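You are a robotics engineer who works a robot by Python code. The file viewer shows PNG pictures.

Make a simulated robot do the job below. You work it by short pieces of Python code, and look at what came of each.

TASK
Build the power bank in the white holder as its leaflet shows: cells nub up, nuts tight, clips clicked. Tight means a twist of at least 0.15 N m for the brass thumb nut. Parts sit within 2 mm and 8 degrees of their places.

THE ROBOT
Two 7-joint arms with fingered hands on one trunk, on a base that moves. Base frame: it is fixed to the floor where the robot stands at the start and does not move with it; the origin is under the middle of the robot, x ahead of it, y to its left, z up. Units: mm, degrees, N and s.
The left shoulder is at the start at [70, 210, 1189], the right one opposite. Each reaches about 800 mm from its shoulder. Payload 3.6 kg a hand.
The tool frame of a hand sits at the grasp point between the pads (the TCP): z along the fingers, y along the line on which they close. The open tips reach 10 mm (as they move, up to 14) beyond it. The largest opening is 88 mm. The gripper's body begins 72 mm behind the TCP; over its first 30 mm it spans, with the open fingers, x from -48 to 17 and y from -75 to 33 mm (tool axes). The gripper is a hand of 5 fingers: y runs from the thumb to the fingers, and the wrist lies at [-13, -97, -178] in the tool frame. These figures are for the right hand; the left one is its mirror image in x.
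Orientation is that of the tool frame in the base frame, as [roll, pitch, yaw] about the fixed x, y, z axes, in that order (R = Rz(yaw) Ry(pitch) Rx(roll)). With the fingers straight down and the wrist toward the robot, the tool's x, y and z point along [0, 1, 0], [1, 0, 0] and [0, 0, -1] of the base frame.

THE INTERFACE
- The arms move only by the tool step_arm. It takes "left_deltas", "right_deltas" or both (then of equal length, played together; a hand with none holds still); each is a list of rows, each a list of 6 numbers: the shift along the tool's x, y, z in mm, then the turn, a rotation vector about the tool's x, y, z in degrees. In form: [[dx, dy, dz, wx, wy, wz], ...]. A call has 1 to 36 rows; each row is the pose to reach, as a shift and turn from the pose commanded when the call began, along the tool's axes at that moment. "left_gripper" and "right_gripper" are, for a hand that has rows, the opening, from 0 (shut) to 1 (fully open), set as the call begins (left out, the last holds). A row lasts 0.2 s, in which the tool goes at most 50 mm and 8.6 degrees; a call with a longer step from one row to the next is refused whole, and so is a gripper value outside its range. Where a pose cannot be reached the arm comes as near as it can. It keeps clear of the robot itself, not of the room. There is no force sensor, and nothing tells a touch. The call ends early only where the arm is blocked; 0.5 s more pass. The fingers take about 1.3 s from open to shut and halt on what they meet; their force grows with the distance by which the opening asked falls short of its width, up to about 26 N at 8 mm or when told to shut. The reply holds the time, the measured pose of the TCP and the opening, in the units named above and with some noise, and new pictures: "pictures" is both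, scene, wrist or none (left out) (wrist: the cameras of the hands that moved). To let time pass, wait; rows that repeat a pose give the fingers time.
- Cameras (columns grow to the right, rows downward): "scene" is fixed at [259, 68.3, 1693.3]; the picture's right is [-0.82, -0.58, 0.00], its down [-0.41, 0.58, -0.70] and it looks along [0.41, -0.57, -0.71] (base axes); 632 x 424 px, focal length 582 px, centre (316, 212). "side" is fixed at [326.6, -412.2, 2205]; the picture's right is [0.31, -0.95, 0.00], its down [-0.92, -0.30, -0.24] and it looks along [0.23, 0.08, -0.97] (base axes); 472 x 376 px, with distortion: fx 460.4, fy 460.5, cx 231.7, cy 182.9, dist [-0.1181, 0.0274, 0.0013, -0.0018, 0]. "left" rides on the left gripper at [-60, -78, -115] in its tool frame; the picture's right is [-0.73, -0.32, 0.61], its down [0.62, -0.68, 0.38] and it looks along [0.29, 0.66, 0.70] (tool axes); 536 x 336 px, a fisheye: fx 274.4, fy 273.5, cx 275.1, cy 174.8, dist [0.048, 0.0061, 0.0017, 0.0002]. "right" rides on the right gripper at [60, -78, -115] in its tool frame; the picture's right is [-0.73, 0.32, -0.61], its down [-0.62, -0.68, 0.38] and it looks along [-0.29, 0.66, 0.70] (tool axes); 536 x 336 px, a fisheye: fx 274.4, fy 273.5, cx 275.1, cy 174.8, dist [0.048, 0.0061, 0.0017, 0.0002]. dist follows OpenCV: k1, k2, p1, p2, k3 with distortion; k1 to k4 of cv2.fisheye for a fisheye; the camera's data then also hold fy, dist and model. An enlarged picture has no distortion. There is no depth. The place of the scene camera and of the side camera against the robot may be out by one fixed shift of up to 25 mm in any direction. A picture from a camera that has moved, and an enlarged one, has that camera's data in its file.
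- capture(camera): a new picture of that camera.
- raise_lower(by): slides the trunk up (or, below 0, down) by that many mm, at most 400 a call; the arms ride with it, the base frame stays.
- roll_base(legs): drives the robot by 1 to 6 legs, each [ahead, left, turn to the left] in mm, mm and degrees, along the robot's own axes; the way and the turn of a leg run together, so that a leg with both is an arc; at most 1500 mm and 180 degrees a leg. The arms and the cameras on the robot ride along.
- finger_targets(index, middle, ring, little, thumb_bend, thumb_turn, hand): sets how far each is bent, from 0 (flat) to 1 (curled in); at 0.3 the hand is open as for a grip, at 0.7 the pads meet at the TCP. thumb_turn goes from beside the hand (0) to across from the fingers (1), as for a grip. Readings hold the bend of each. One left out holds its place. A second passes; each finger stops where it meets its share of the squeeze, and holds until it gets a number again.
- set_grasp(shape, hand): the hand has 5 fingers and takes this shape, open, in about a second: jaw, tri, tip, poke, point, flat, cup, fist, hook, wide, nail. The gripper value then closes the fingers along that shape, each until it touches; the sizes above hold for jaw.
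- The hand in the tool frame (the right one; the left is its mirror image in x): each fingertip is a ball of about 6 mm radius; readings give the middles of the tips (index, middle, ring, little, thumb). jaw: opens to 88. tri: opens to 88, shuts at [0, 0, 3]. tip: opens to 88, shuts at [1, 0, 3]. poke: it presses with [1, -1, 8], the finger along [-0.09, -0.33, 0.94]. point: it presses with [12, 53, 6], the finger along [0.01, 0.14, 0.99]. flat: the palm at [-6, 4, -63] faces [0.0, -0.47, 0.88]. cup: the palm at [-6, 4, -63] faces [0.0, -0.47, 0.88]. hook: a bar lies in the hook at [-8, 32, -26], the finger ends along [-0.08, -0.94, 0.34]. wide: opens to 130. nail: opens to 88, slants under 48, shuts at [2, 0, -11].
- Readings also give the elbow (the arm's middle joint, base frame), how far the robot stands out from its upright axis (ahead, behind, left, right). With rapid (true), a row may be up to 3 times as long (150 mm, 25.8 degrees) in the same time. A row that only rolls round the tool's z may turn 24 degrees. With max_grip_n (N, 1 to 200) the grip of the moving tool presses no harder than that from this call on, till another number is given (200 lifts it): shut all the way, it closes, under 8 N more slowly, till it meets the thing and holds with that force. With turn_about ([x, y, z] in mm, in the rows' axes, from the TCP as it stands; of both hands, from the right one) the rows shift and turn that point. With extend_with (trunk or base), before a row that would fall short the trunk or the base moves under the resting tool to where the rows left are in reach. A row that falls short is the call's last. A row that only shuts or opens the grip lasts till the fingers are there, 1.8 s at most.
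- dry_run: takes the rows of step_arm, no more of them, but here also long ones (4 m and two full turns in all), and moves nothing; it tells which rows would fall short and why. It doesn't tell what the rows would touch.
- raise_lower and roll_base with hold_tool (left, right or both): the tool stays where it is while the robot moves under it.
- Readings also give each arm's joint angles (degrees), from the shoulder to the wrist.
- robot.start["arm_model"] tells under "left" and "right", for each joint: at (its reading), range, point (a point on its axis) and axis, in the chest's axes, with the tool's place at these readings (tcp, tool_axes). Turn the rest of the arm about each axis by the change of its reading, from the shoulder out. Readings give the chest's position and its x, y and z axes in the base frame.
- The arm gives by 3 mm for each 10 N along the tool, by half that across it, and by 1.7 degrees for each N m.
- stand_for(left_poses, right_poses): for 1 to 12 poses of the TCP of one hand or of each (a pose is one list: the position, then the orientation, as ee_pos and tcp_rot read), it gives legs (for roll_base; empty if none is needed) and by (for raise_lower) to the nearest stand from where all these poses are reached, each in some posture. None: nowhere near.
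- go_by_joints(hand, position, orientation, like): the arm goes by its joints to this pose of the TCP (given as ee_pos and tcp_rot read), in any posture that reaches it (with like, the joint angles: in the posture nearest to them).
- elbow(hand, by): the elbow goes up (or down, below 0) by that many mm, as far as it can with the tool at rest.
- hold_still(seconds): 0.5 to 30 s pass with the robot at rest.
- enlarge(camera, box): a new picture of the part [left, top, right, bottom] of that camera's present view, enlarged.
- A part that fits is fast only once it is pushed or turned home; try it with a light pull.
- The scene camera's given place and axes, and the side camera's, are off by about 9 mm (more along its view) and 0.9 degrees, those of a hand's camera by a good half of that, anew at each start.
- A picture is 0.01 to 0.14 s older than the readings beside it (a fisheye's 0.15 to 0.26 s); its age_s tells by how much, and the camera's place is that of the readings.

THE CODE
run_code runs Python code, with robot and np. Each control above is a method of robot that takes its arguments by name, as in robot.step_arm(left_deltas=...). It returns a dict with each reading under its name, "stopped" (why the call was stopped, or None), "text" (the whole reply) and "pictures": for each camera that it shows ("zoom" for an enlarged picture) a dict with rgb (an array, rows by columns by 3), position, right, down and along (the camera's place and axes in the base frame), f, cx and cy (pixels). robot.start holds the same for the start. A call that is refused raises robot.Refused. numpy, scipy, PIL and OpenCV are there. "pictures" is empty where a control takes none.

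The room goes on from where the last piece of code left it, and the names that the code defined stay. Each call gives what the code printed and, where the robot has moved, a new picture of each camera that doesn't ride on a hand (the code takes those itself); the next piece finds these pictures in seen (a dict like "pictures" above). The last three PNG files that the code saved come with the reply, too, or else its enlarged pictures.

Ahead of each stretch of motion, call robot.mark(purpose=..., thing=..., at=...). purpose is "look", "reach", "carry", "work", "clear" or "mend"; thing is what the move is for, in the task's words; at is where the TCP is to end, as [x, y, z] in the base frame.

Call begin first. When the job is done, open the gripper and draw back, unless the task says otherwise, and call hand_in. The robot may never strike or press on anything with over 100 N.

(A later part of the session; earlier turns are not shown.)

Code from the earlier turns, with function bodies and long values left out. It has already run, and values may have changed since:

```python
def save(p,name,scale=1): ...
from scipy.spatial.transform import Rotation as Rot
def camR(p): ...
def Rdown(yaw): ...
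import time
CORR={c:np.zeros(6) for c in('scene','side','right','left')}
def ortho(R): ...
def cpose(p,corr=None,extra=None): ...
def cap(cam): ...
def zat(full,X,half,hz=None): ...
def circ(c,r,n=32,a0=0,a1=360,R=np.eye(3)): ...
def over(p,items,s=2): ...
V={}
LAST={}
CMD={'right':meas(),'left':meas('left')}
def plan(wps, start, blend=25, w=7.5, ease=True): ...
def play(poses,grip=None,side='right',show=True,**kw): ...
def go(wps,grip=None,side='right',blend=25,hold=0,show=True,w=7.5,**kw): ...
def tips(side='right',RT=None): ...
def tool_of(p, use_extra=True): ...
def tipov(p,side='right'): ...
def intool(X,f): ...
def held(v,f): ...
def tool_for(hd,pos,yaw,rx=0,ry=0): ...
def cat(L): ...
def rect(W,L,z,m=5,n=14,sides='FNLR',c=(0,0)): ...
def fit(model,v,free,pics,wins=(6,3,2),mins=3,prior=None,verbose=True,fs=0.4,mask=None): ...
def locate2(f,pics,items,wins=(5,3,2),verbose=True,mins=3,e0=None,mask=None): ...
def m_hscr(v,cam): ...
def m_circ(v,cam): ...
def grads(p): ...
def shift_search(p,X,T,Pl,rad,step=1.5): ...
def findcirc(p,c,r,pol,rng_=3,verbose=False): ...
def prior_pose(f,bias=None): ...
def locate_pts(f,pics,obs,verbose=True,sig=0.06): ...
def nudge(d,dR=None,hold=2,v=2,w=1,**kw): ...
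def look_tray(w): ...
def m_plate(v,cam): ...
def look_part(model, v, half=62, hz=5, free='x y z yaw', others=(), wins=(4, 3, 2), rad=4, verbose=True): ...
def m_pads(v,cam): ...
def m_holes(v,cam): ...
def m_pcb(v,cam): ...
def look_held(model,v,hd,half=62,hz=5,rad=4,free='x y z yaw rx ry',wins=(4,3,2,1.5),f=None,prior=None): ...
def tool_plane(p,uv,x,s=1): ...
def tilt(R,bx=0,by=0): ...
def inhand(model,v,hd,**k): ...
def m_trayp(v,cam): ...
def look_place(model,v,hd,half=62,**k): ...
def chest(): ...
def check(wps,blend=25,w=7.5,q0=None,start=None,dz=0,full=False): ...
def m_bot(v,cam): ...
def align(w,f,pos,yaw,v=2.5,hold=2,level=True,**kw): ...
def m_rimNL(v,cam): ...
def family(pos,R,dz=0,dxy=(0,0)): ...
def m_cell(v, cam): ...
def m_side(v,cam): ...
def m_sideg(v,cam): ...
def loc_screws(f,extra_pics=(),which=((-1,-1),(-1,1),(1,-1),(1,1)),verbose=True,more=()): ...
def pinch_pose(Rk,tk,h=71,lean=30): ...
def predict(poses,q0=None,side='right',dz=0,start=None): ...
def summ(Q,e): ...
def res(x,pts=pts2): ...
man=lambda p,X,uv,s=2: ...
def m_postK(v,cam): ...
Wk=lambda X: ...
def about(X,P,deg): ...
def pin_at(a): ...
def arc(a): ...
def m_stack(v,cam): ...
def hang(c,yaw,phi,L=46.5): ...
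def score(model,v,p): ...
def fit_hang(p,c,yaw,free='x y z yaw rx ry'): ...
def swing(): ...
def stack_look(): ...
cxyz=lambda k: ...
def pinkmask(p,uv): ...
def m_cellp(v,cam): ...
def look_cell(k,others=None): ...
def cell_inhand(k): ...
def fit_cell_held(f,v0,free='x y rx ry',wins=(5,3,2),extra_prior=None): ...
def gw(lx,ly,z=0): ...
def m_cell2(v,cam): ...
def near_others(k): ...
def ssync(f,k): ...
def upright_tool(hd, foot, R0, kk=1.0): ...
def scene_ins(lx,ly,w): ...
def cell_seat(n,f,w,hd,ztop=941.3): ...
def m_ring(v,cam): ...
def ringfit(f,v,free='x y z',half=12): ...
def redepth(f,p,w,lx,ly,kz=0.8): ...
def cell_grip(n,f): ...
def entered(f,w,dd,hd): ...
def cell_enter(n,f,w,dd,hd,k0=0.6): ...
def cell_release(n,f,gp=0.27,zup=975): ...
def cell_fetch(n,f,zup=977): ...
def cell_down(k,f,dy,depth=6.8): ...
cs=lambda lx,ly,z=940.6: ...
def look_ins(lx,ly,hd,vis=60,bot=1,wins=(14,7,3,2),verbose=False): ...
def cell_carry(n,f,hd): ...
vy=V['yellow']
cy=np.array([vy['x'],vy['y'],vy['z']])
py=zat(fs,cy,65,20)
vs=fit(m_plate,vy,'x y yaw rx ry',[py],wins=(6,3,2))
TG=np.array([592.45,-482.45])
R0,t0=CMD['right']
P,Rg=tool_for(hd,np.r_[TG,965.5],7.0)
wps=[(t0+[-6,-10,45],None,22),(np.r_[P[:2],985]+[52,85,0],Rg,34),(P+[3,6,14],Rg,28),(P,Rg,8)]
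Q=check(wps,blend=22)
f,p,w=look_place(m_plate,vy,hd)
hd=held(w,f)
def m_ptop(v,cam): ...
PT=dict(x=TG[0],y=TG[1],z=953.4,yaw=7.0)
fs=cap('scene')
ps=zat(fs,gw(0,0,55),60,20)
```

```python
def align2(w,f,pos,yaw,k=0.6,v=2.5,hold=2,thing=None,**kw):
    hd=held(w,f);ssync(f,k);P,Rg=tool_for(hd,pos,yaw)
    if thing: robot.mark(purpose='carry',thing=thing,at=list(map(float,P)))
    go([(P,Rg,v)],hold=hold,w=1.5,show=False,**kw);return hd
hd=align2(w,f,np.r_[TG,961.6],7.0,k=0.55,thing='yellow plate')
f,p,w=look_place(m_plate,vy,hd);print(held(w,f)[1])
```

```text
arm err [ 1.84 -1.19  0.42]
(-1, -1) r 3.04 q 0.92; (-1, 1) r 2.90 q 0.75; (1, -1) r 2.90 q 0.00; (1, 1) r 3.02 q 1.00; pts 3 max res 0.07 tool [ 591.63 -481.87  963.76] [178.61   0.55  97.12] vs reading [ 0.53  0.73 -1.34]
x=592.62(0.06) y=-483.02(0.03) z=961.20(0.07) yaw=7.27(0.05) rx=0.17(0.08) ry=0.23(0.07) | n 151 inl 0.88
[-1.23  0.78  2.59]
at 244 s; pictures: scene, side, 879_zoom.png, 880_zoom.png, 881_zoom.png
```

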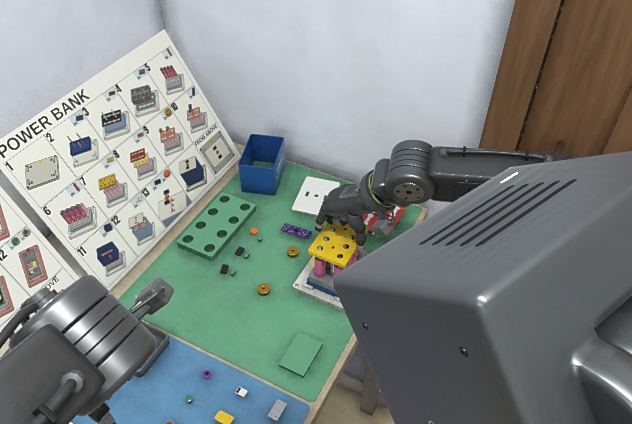

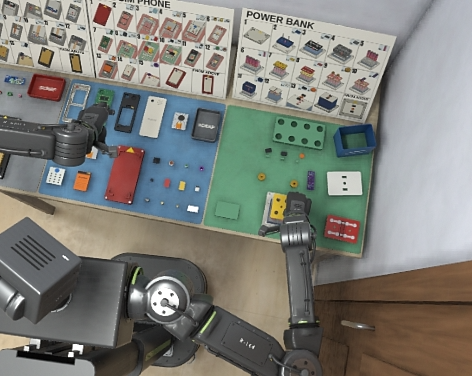

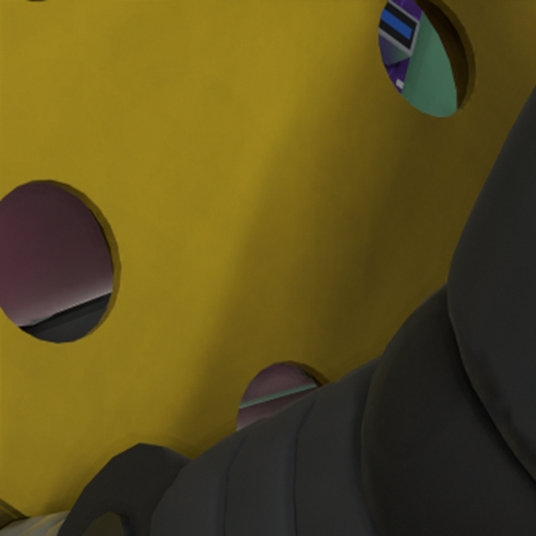

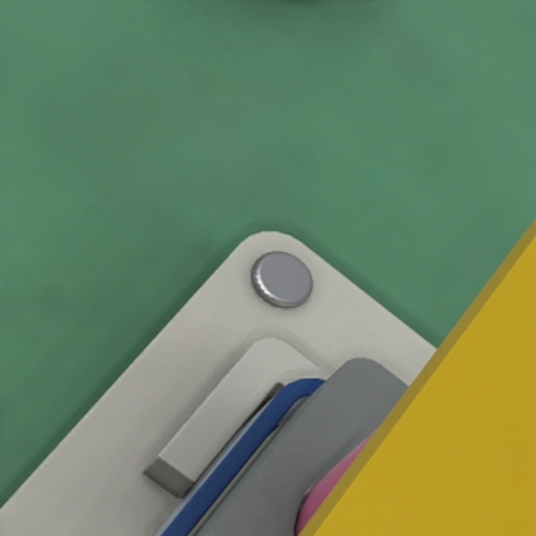

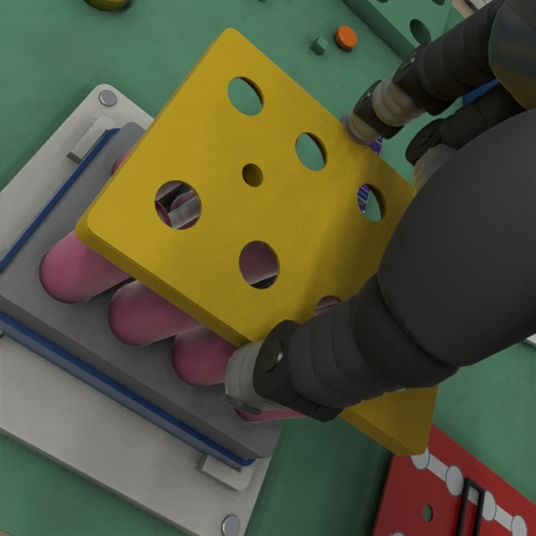

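```python
hd=held(w,f);ssync(f,0.7);P,Rg=tool_for(hd,np.r_[TG,961.2],7.0)
robot.mark(purpose='carry',thing='yellow plate',at=list(map(float,P-[0,0,5])))
play([(Rg,P-[0,0,z]) for z in(0,0.5,1.5,2.6,3.8,5,5)],show=False)
f,p,w=look_place(m_plate,vy,hd);h2=held(w,f);print(h2[1]-hd[1],np.degrees(Rot.from_matrix(h2[0]@hd[0].T).as_rotvec()))
ok=np.abs(h2[1]-hd[1]).max()<0.6 and np.degrees(Rot.from_matrix(h2[0]@hd[0].T).magnitude())<1.0 and w['z']<957.8
if ok:
    hd=align2(w,f,np.r_[TG,948.6],7.0,k=0.7,v=2.5,thing='yellow plate')
    f,p,w=look_place(m_plate,vy,hd);h2=held(w,f);print(h2[1]-hd[1],np.degrees(Rot.from_matrix(h2[0]@hd[0].T).as_rotvec()))
save(over(p,[(m_plate,w),(m_ptop,PT)]),'a.png')
fs=cap('scene');ps=zat(fs,gw(0,0,55),60,20);save(over(ps,[(m_ptop,PT)]),'b.png')
```

```text
arm err [ 0.12 -0.56 -0.33]
(-1, -1) r 3.01 q 0.85; (-1, 1) r 2.88 q 0.79; (1, -1) r 2.90 q 0.00; (1, 1) r 3.01 q 1.00; pts 3 max res 0.08 tool [ 591.54 -481.16  959.21] [178.43   1.    96.61] vs reading [-0.46 -0.16  0.81]
x=592.62(0.05) y=-482.37(0.03) z=956.56(0.07) yaw=6.73(0.04) rx=-0.31(0.08) ry=-0.02(0.07) | n 150 inl 0.89
[-0.05  0.08  0.11] [-0.06 -0.03  0.02]
   arm err [0.09 0.14 0.46]
(-1, -1) r 3.04 q 0.88; (-1, 1) r 2.90 q 0.69; (1, -1) r 2.90 q 0.00; (1, 1) r 3.01 q 1.00; pts 3 max res 0.10 tool [ 592.26 -481.31  950.58] [178.31   0.44  97.  ] vs reading [-1.54 -0.41 -0.32]
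x=593.19(0.06) y=-482.43(0.03) z=947.79(0.07) yaw=7.08(0.05) rx=0.07(0.08) ry=0.34(0.07) | n 146 inl 0.84
[ 0.08 -0.15  0.13] [ 0.49 -0.19  0.03]
at 248 s; pictures: scene, side, a.png, b.png
```

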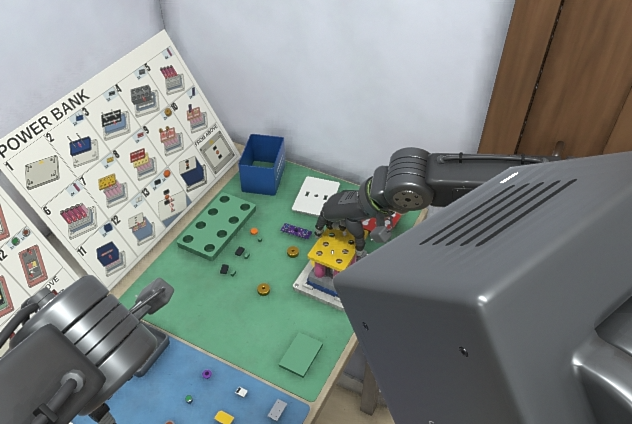

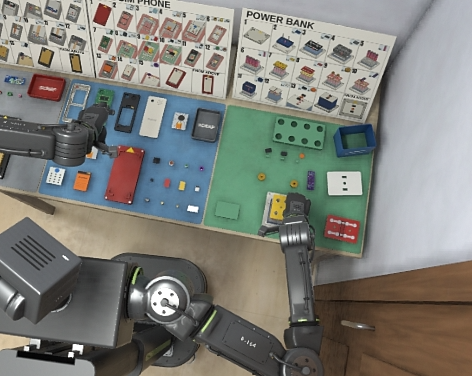

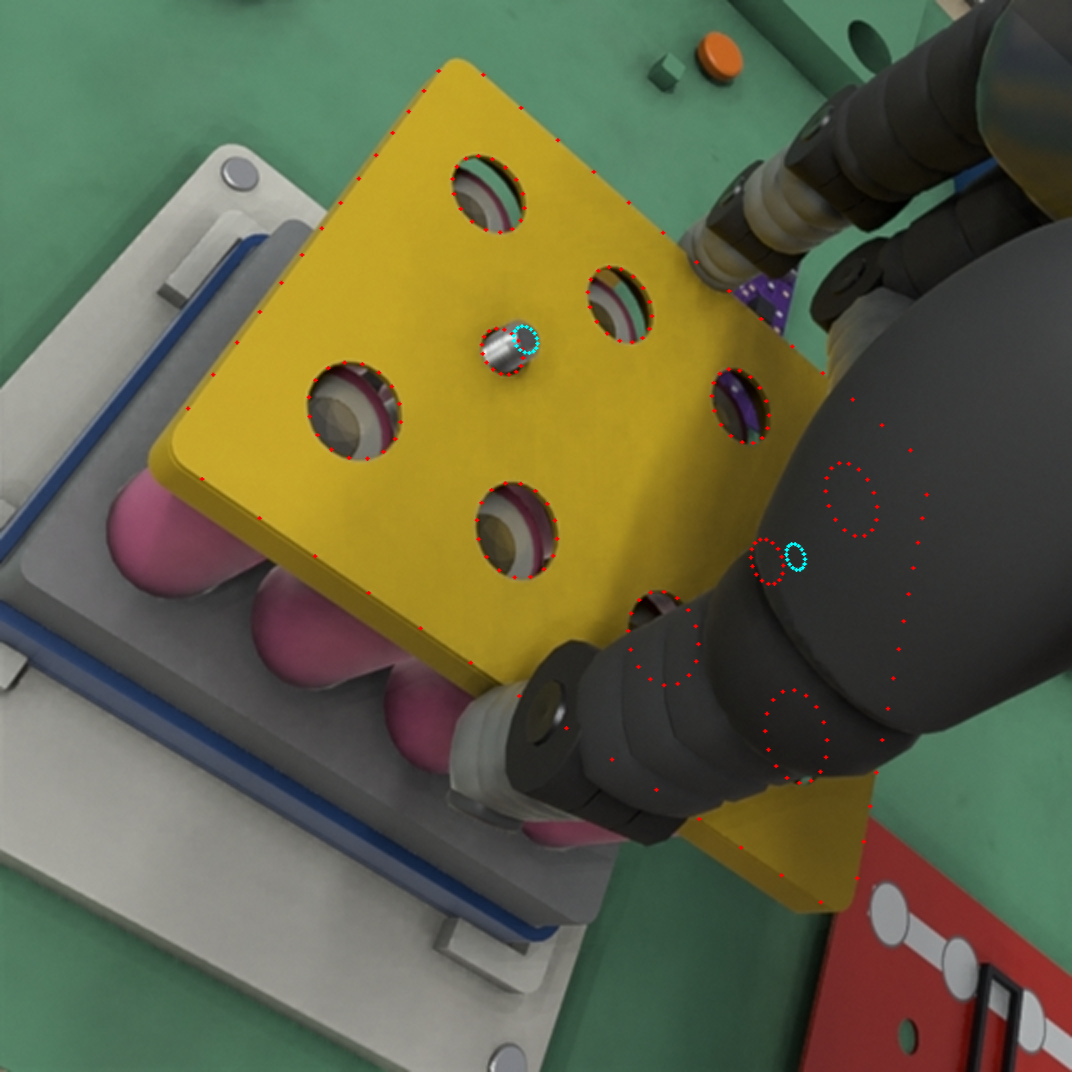

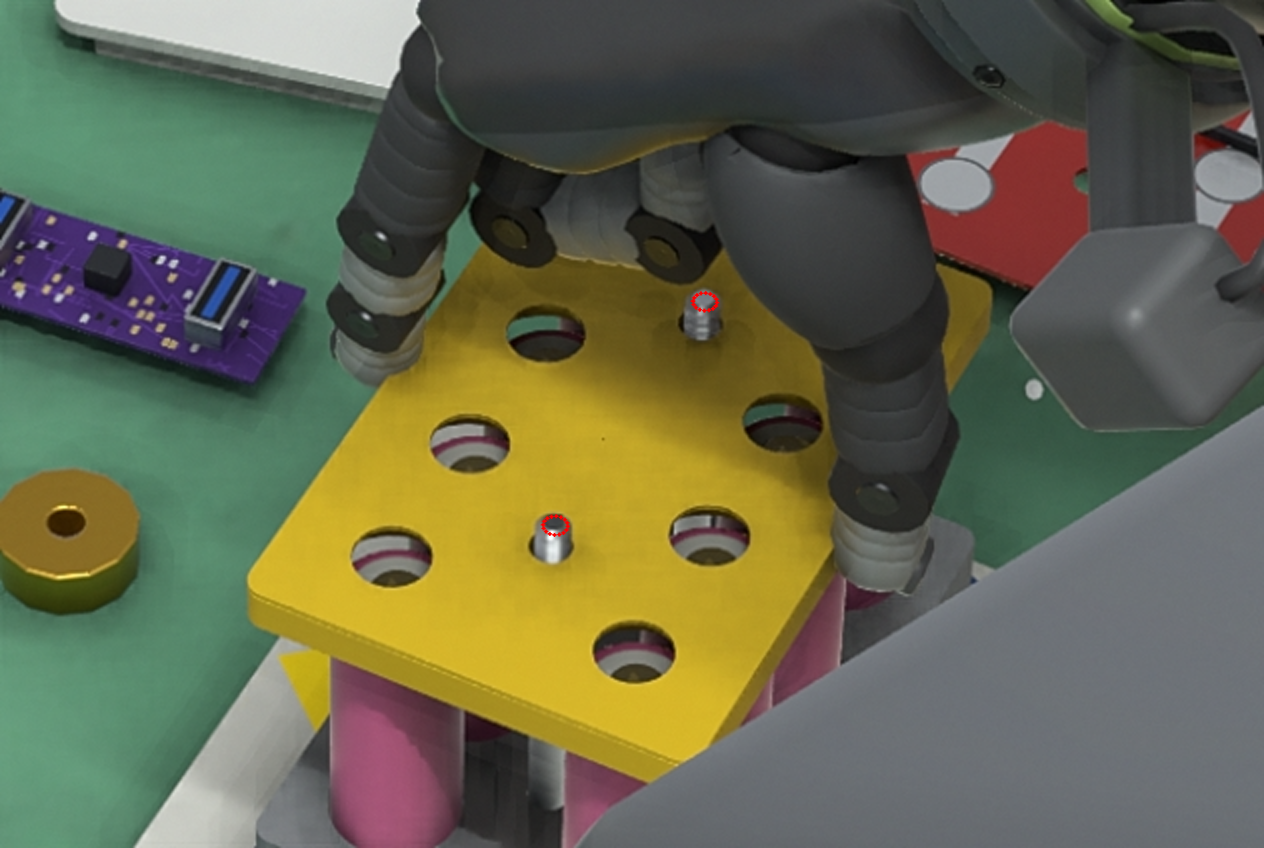

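```python
hd=held(w,f);ssync(f,0.7);P,Rg=tool_for(hd,np.r_[TG,947.8],7.0)
robot.mark(purpose='carry',thing='yellow plate',at=list(map(float,P-[0,0,6])))
play([(Rg,P-[0,0,z]) for z in(0,1.2,2.4,3.6,4.8,6,6)],show=False)
f,p,w=look_place(m_plate,vy,hd);h2=held(w,f);print(h2[1]-hd[1],np.degrees(Rot.from_matrix(h2[0]@hd[0].T).as_rotvec()),CMD['right'][1],LAST['right_fingertips'])
save(over(p,[(m_plate,w),(m_ptop,PT)]),'a.png')
fs=cap('scene');ps=zat(fs,gw(0,0,55),60,20);save(over(ps,[(m_ptop,PT)]),'b.png')
```

```text
arm err [ 0.89 -0.05 -0.67]
(-1, -1) r 3.02 q 0.83; (-1, 1) r 2.88 q 0.77; (1, -1) r 2.90 q 0.00; (1, 1) r 3.01 q 1.00; pts 3 max res 0.08 tool [ 592.33 -481.66  945.32] [178.06   0.43  96.73] vs reading [-0.07  0.44 -0.58]
x=593.35(0.06) y=-482.83(0.03) z=942.40(0.07) yaw=6.94(0.05) rx=0.29(0.09) ry=-0.08(0.08) | n 143 inl 0.75
[-0.05  0.07  0.13] [-0.18  0.23 -0.11] [ 591.5  -481.33  944.59] [[0.4, 38.0, 4.7], [-7.3, -2.3, -49.8], [-21.5, -4.3, -55.2], [-29.9, -4.1, -59.1], [0.2, -36.7, 3.9]]
at 249 s; pictures: scene, side, a.png, b.png
```

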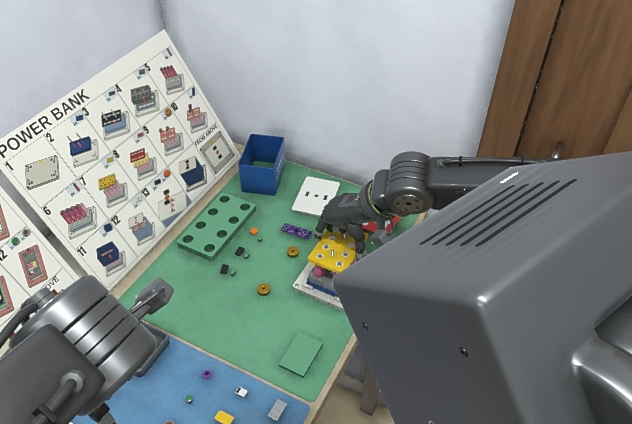

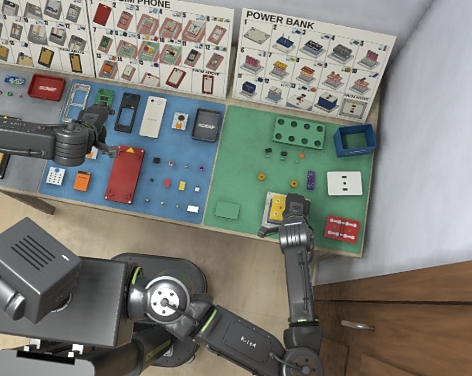

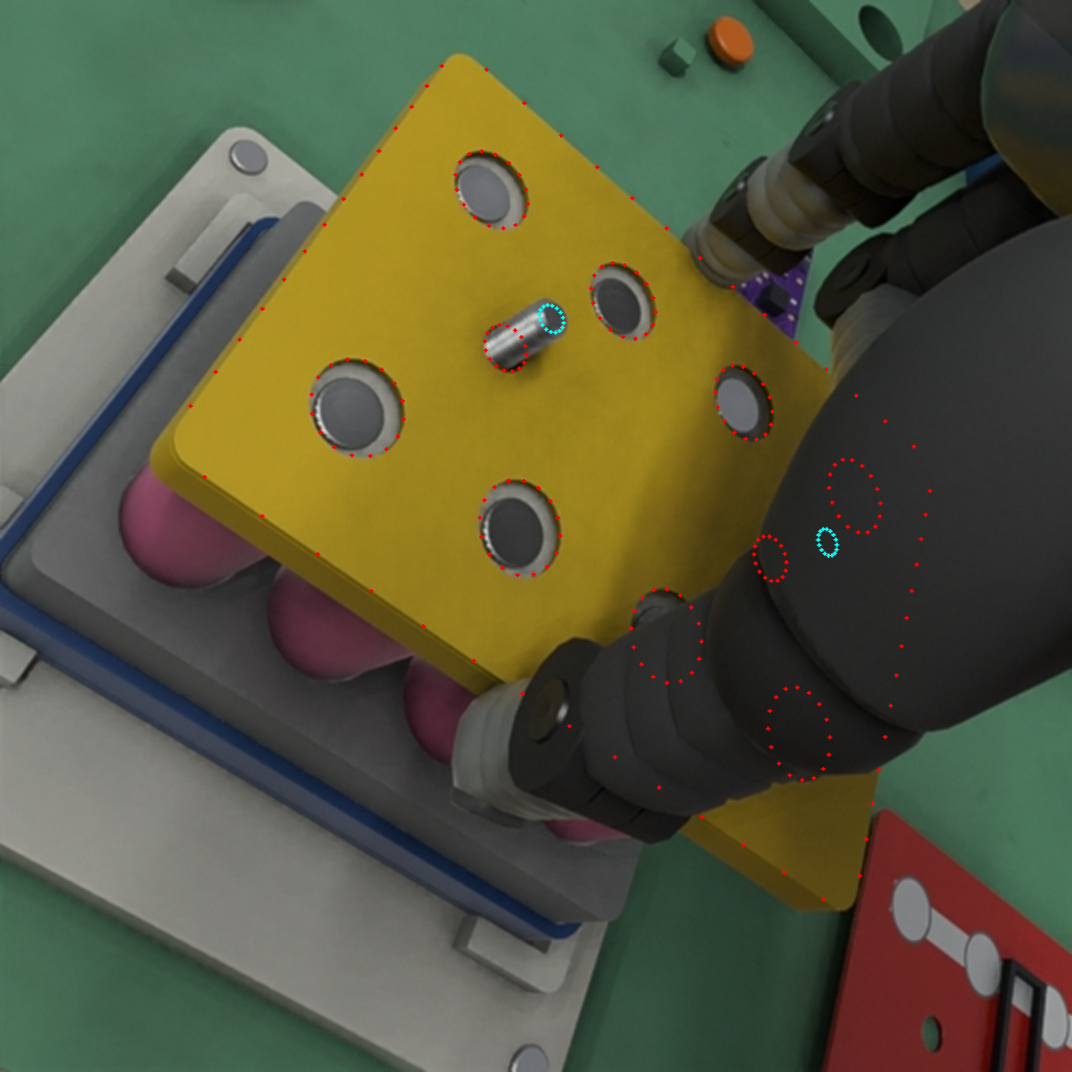

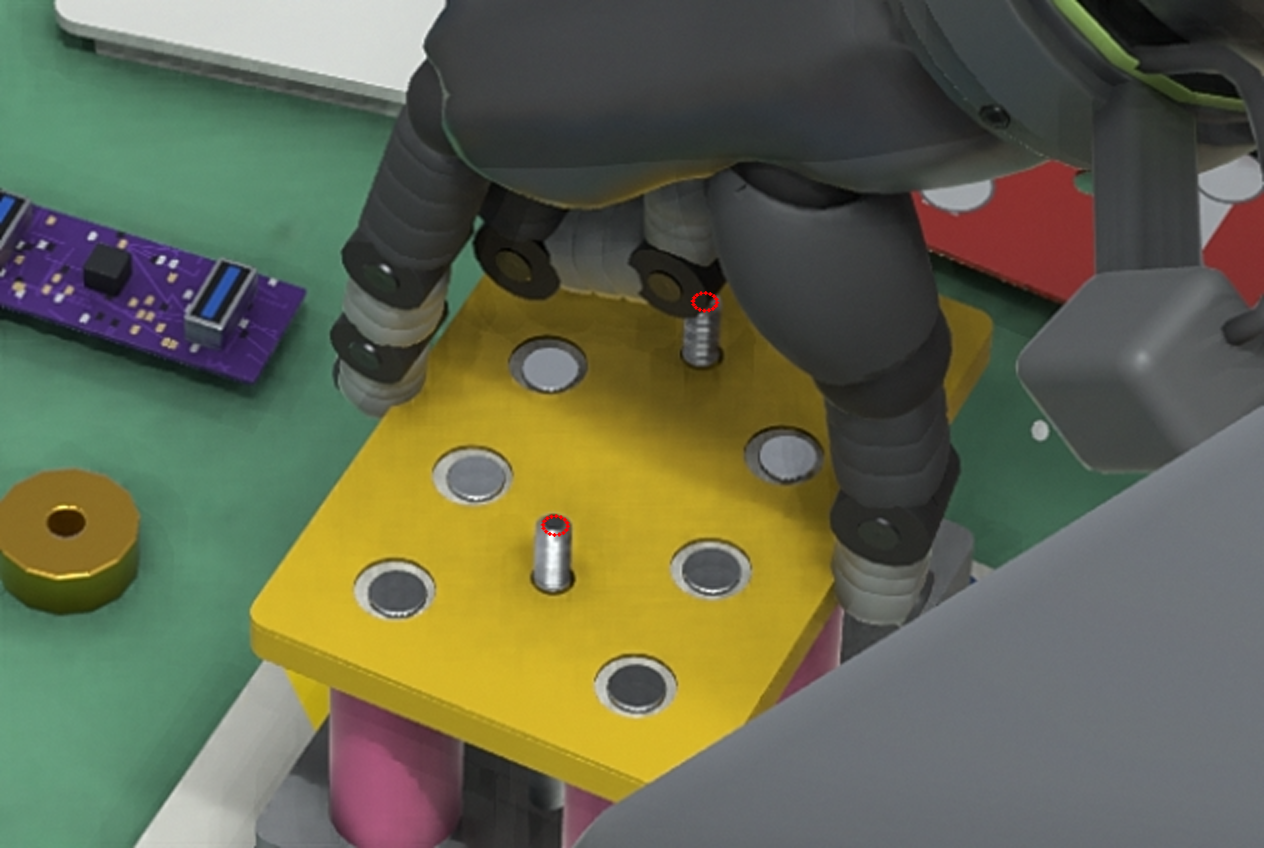

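```python
vr=V['red'];cr=np.array([vr['x'],vr['y'],vr['z']]);Rr=Rdown(vr['yaw']);t0=tool_of(f)[1];ssync(f,0.5)
P=cr+[0,0,21]
wps=[(np.r_[t0[:2],968],None,12),(np.r_[t0[:2],978]+[3,-40,0],Rr,30),(np.r_[P[:2],955]+[0,25,0],Rr,34),(P+[0,0,16],Rr,22),(P,Rr,12)]
Q=check(wps,blend=12,full=True);ps_=plan(wps,CMD['right'],12);Q,el,e=predict(ps_);print(el.round(0)[[0,5,-1]])
```

```text
arm err [ 0.83 -0.33  0.73]
rows 11 min|q6| 36 max step 9 margin 18 err 0.0 end q [ 111.  115. -128.   86.  101.  -36.  -30.] elbow [ 246. -581. 1171.]
[ 103.  120. -118.  126.   62.  -43.   20.] [ 592. -482.  951.]
[ 102.  121. -116.  126.   64.  -45.   19.] [ 592. -482.  963.]
[ 102.  121. -112.  123.   69.  -47.   14.] [ 594. -503.  973.]
[ 101.  121. -110.  118.   76.  -47.    7.] [ 596. -534.  975.]
[ 102.  121. -111.  111.   81.  -45.   -1.] [ 598. -567.  968.]
[ 103.  120. -112.  103.   88.  -45.  -10.] [ 599. -600.  961.]
[ 105.  118. -114.   96.   93.  -44.  -18.] [ 601. -628.  949.]
[ 106.  117. -118.   92.   96.  -41.  -23.] [ 601. -639.  930.]
[ 108.  116. -123.   88.   99.  -39.  -27.] [ 601. -649.  911.]
[ 110.  115. -126.   86.  100.  -37.  -29.] [ 601. -651.  897.]
[ 111.  115. -128.   86.  101.  -36.  -30.] [ 601. -651.  891.]
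[[ 214. -578. 1183.]
 [ 218. -579. 1187.]
 [ 246. -581. 1171.]]
at 249 s; pictures: none, as the robot has not moved
```

```python
robot.mark(purpose='clear',thing='yellow plate',at=[float(t0[0]),float(t0[1]),968.])
play([CMD['right']],grip=0.93,show=False)
robot.mark(purpose='reach',thing='red plate',at=list(map(float,P)))
go(wps,blend=12,hold=2)
def m_red(v,cam): return cat([m_pcb(v,cam),rect(v['W'],v['L'],0,m=4,n=16)])
f,p=look_part(m_red,vr);print(intool(cr,f),LAST['right_fingertips'])
save(over(p,[(m_red,vr),tipov(p)]),'a.png')
fs=cap('scene');ps=zat(fs,gw(0,0,50),60,20);Y=fit(m_plate,dict(vy,x=TG[0],y=TG[1],z=942.0,yaw=7.0),'x y yaw rx ry',[ps],wins=(6,3,2));save(over(ps,[(m_plate,Y),(m_ptop,PT)]),'b.png')
```

```text
t 253.5 stop None pos [600.5, -651.0, 893.9] rot [179.6, 0.2, 94.8] open 79.6 q [109.6, 116.3, -125.9, 87.6, 99.1, -36.7, -28.2] elbow [242.4, -580.7, 1166.3] chest z 1222.5
   off cmd [-0.19 -0.05  2.42] [-0.17 -0.42 -0.02]
located n 195 inl 0.96 tool [ 600.69 -650.43  893.4 ] [179.73   0.14  94.81] vs reading [ 0.19  0.57 -0.5 ]
[[-0.46 -0.15 22.92]] [[0.0, 44.3, 3.7], [-6.8, -3.2, -40.6], [-21.5, -5.5, -45.9], [-29.9, -6.9, -52.1], [-0.2, -46.9, 2.2]]
x=592.73(0.02) y=-482.51(0.03) yaw=6.88(0.04) rx=-0.10(0.06) ry=-0.04(0.09) | n 212 inl 0.65
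at 254 s; pictures: scene, side, a.png, b.png
```

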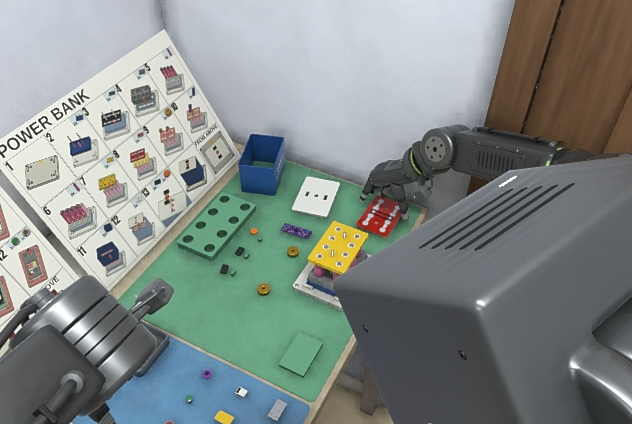

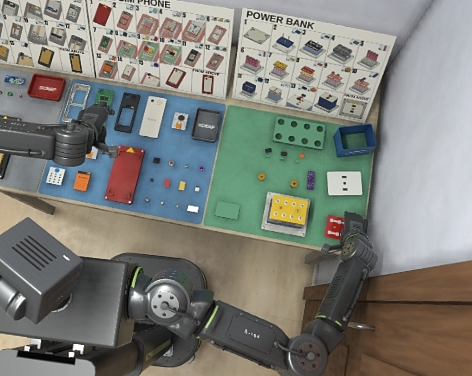

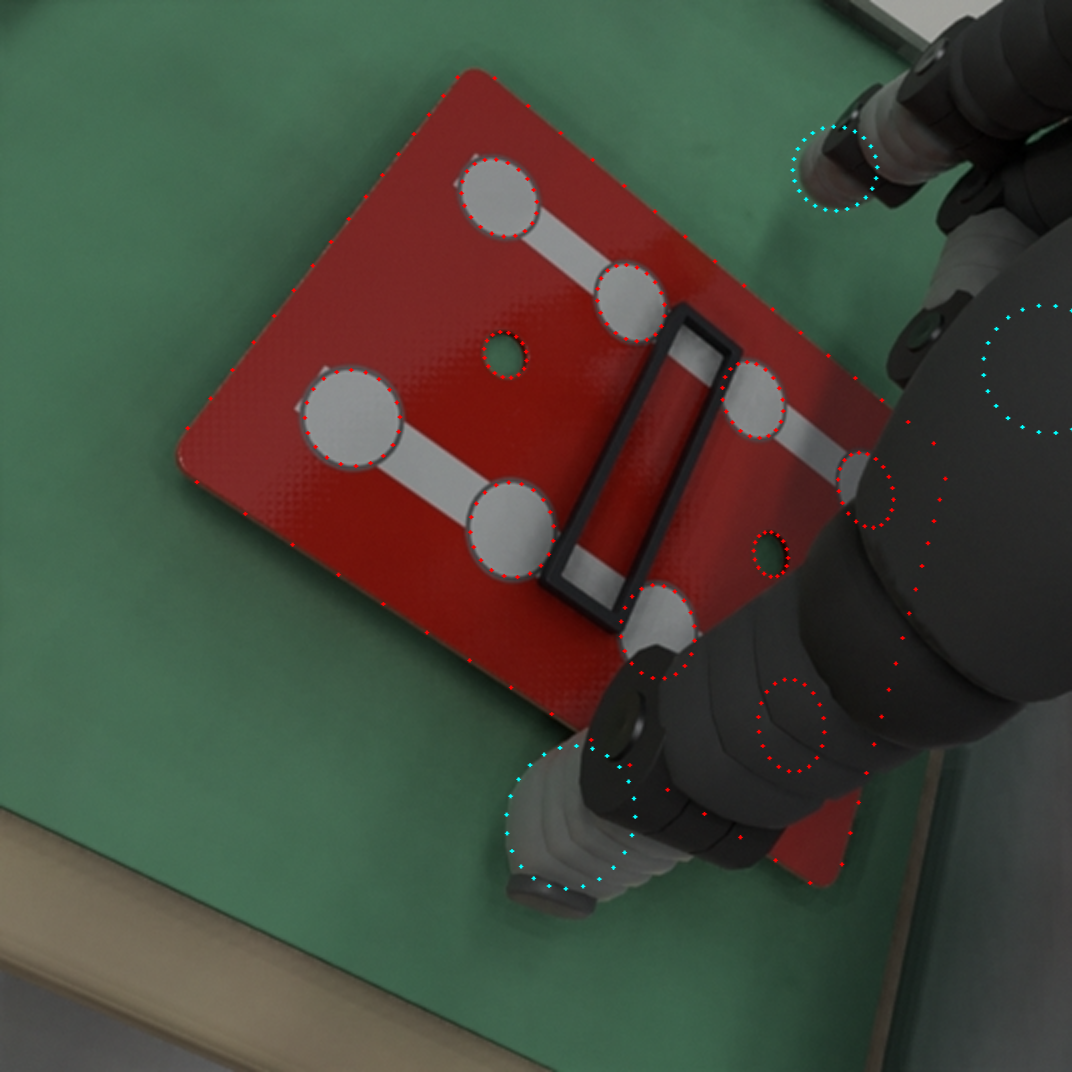

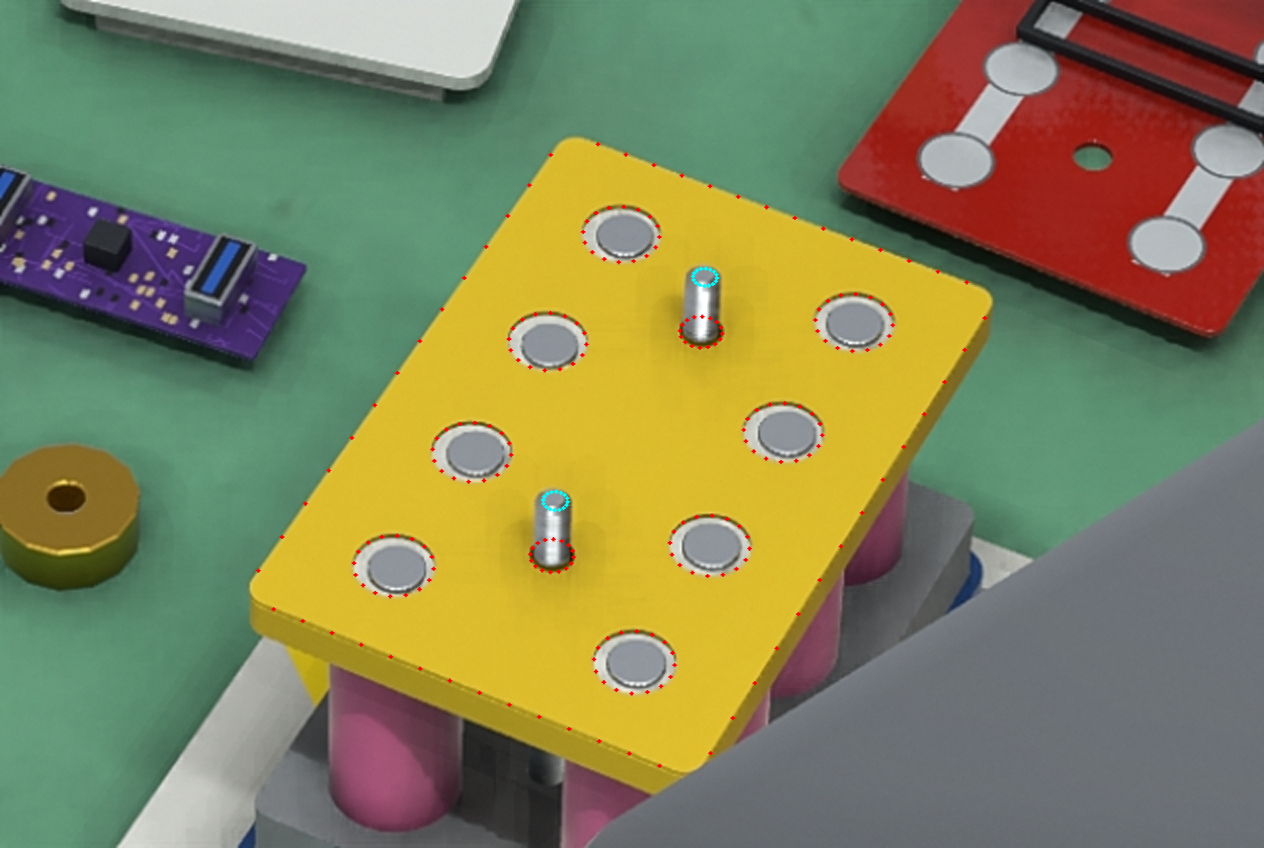

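```python
ssync(f,0.45);P=np.r_[cr[:2],871.7]-Rr@np.array([0.2,0.0,0])
robot.mark(purpose='reach',thing='red plate',at=list(map(float,P)))
go([(np.r_[P[:2],882],Rr,7),(P,Rr,5)],grip=0.86,blend=3,hold=2,show=False)
f,p=look_part(m_red,vr);print(intool(cr,f),LAST['right_fingertips'],tips(RT=tool_of(f))[[0,4]])
save(over(p,[(m_red,vr),tipov(p)]),'a.png')
```

```text
arm err [0.   0.52 1.92]
located n 175 inl 0.88 tool [ 601.09 -651.46  871.85] [179.79   0.16  94.83] vs reading [-0.81 -1.46  0.65]
[[ 0.55 -0.37  1.37]] [[-0.6, 43.6, 3.0], [-6.8, -3.2, -40.6], [-20.9, -7.0, -47.6], [-30.3, -7.1, -52.2], [0.4, -43.5, 2.4]] [[ 644.6  -648.39  869.02]
 [ 557.72 -654.73  869.29]]
at 255 s; pictures: scene, side, a.png
```

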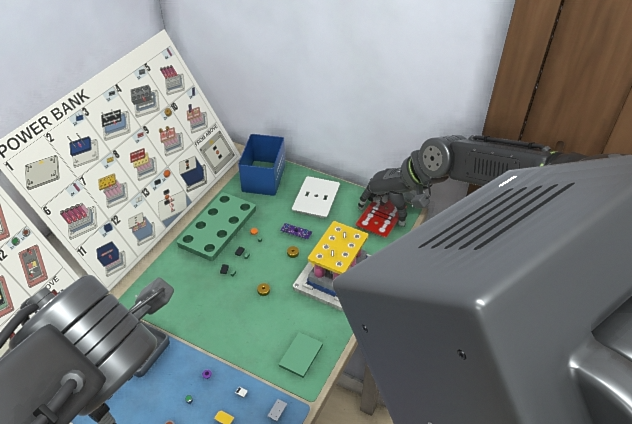

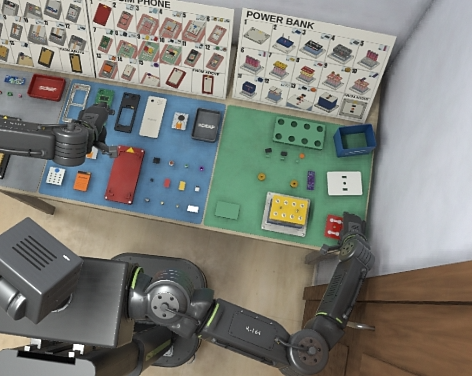

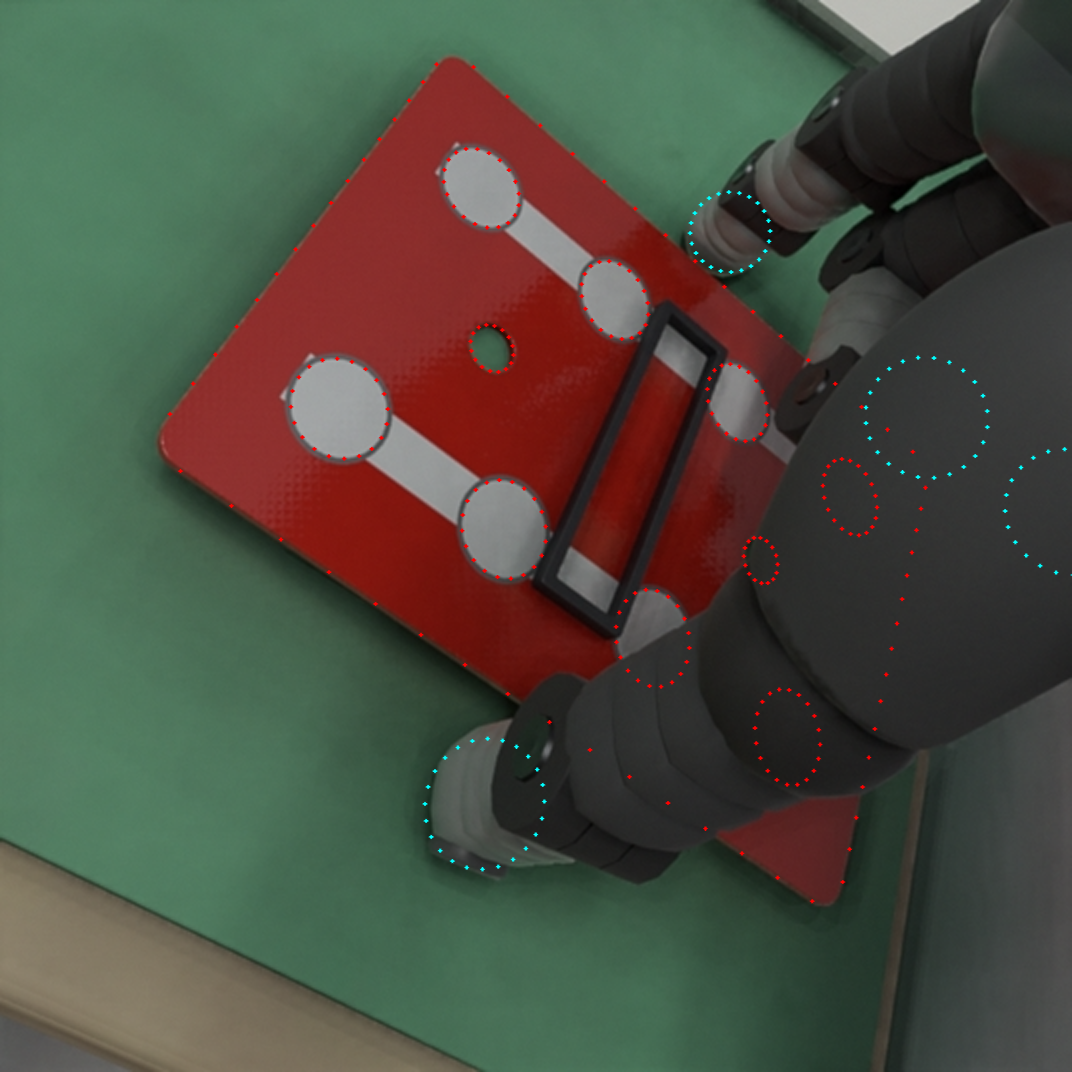

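```python
RT0=cpose(f);play([CMD['right']],grip=0.62,max_grip_n=7)
def same_cam(f0):
    time.sleep(0.3);f2=cap('right');Rc,tc=cpose(f0);R2=ortho(camR(f2))
    f2['extra']=np.r_[Rot.from_matrix(R2.T@Rc).as_rotvec(),R2.T@(tc-np.array(f2['position']))]-CORR['right'];return f2
hd=held(vr,f);f=same_cam(f);f,p,w,hd=inhand(m_red,vr,hd,f=f,wins=(6,4,3,2))
save(over(p,[(m_red,w),tipov(p)]),'a.png')
fs=cap('scene');ps=zat(fs,cr,60,20);save(ps,'b.png',1.8)
```

```text
t 256.4 stop None pos [601.8, -650.1, 871.0] rot [179.6, 0.2, 94.8] open 60.7 q [111.9, 115.1, -131.5, 85.1, 101.5, -33.4, -30.8] elbow [247.1, -580.0, 1164.4] chest z 1222.5
   off cmd [ 1.1   1.05 -0.7 ] [-0.17 -0.42 -0.02]
x=600.70(0.06) y=-651.31(0.03) z=872.15(0.08) yaw=4.98(0.05) rx=-0.59(0.09) ry=-2.84(0.09) | n 171 inl 0.92
in hand [ 0.18 -0.37 -0.3 ] [-2.84 -0.58 -0.14] [[0.2, 35.2, 2.3], [-6.4, -3.0, -46.1], [-20.9, -6.0, -50.1], [-30.3, -6.8, -55.6], [0.4, -37.9, 3.3]]
at 256 s; pictures: scene, side, a.png, b.png
```

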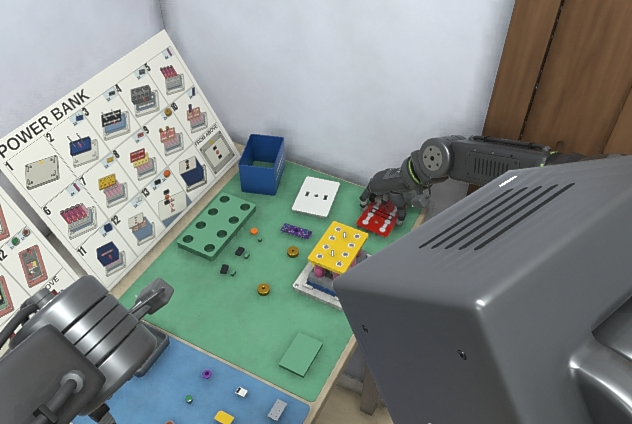

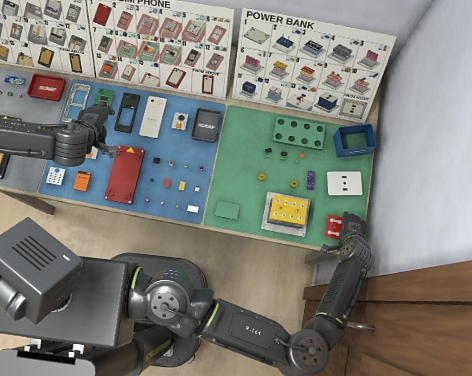

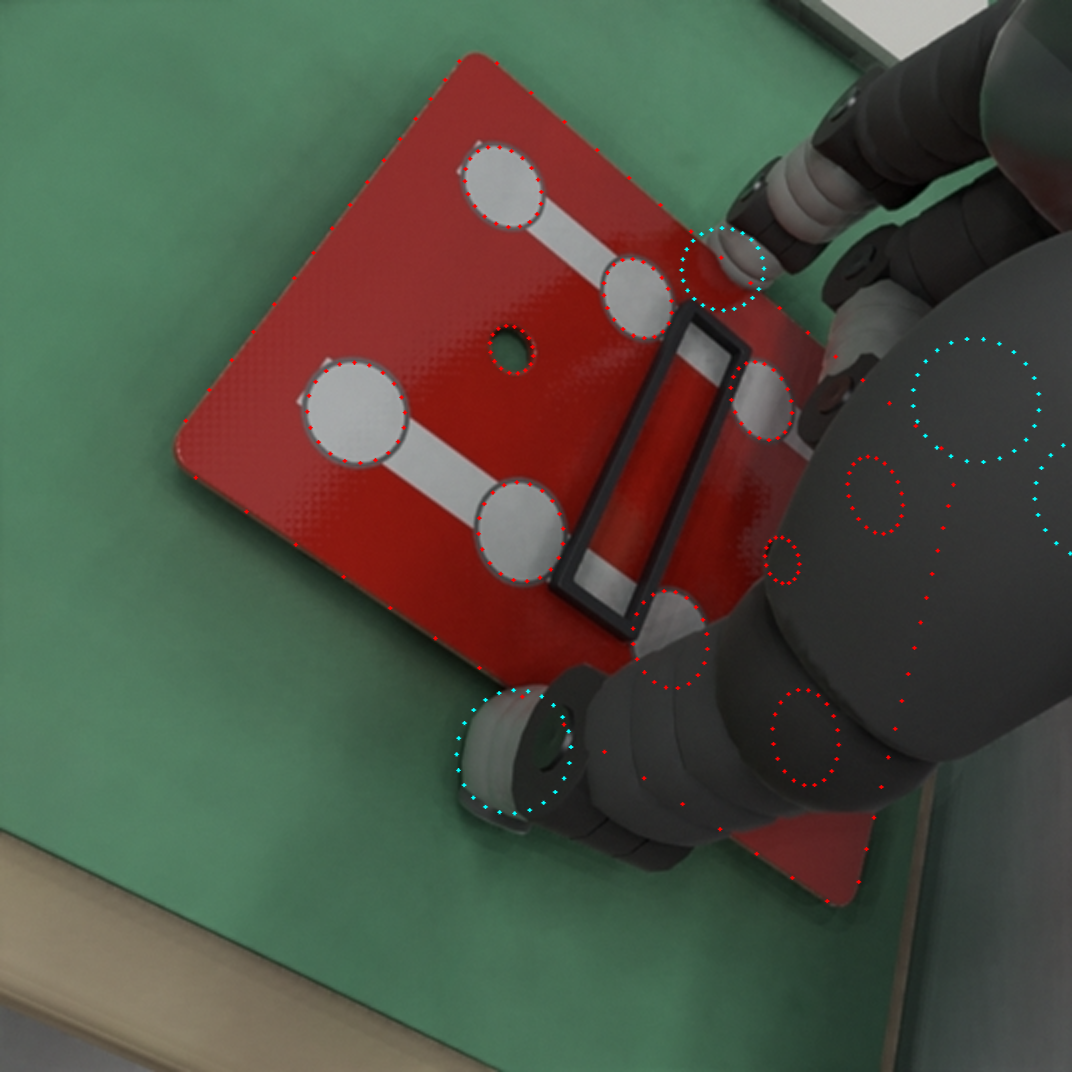

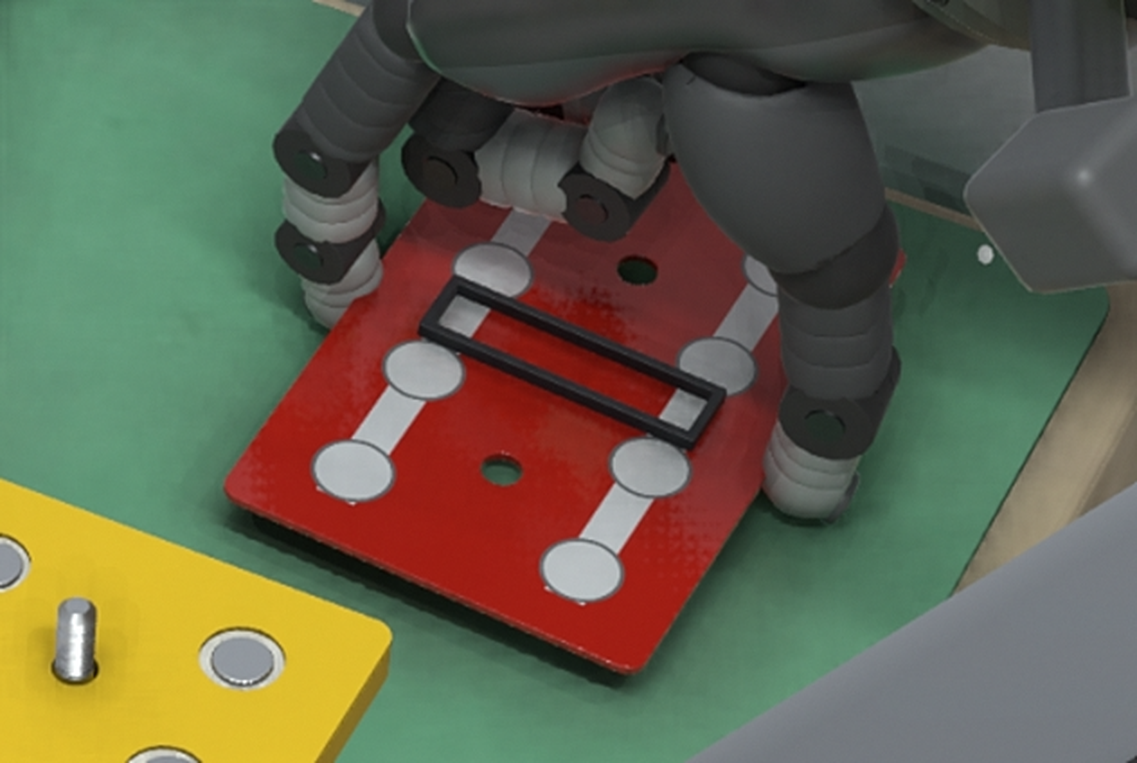

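```python
ssync(f,0.5);R0,t0=CMD['right']
robot.mark(purpose='carry',thing='red plate',at=list(map(float,t0+[0,0,18])))
go([(t0+[0,0,18],None,6)],hold=2,show=False)
f,p,w,hd=inhand(m_red,vr,hd,wins=(8,5,3,2));save(over(p,[(m_red,w),tipov(p)]),'a.png');print(LAST['right_opening'])
```

```text
arm err [ 0.39 -0.31  0.15]
x=599.91(0.06) y=-649.67(0.03) z=890.44(0.08) yaw=4.80(0.05) rx=-0.28(0.09) ry=-3.43(0.09) | n 172 inl 0.90
in hand [ 0.36 -0.11 -0.53] [-0.48  0.31  0.13] [[0.2, 35.2, 2.3], [-7.3, -2.3, -49.0], [-20.9, -5.0, -53.9], [-30.2, -5.2, -58.1], [0.2, -36.8, 2.0]]
59.8
at 258 s; pictures: scene, side, a.png
```

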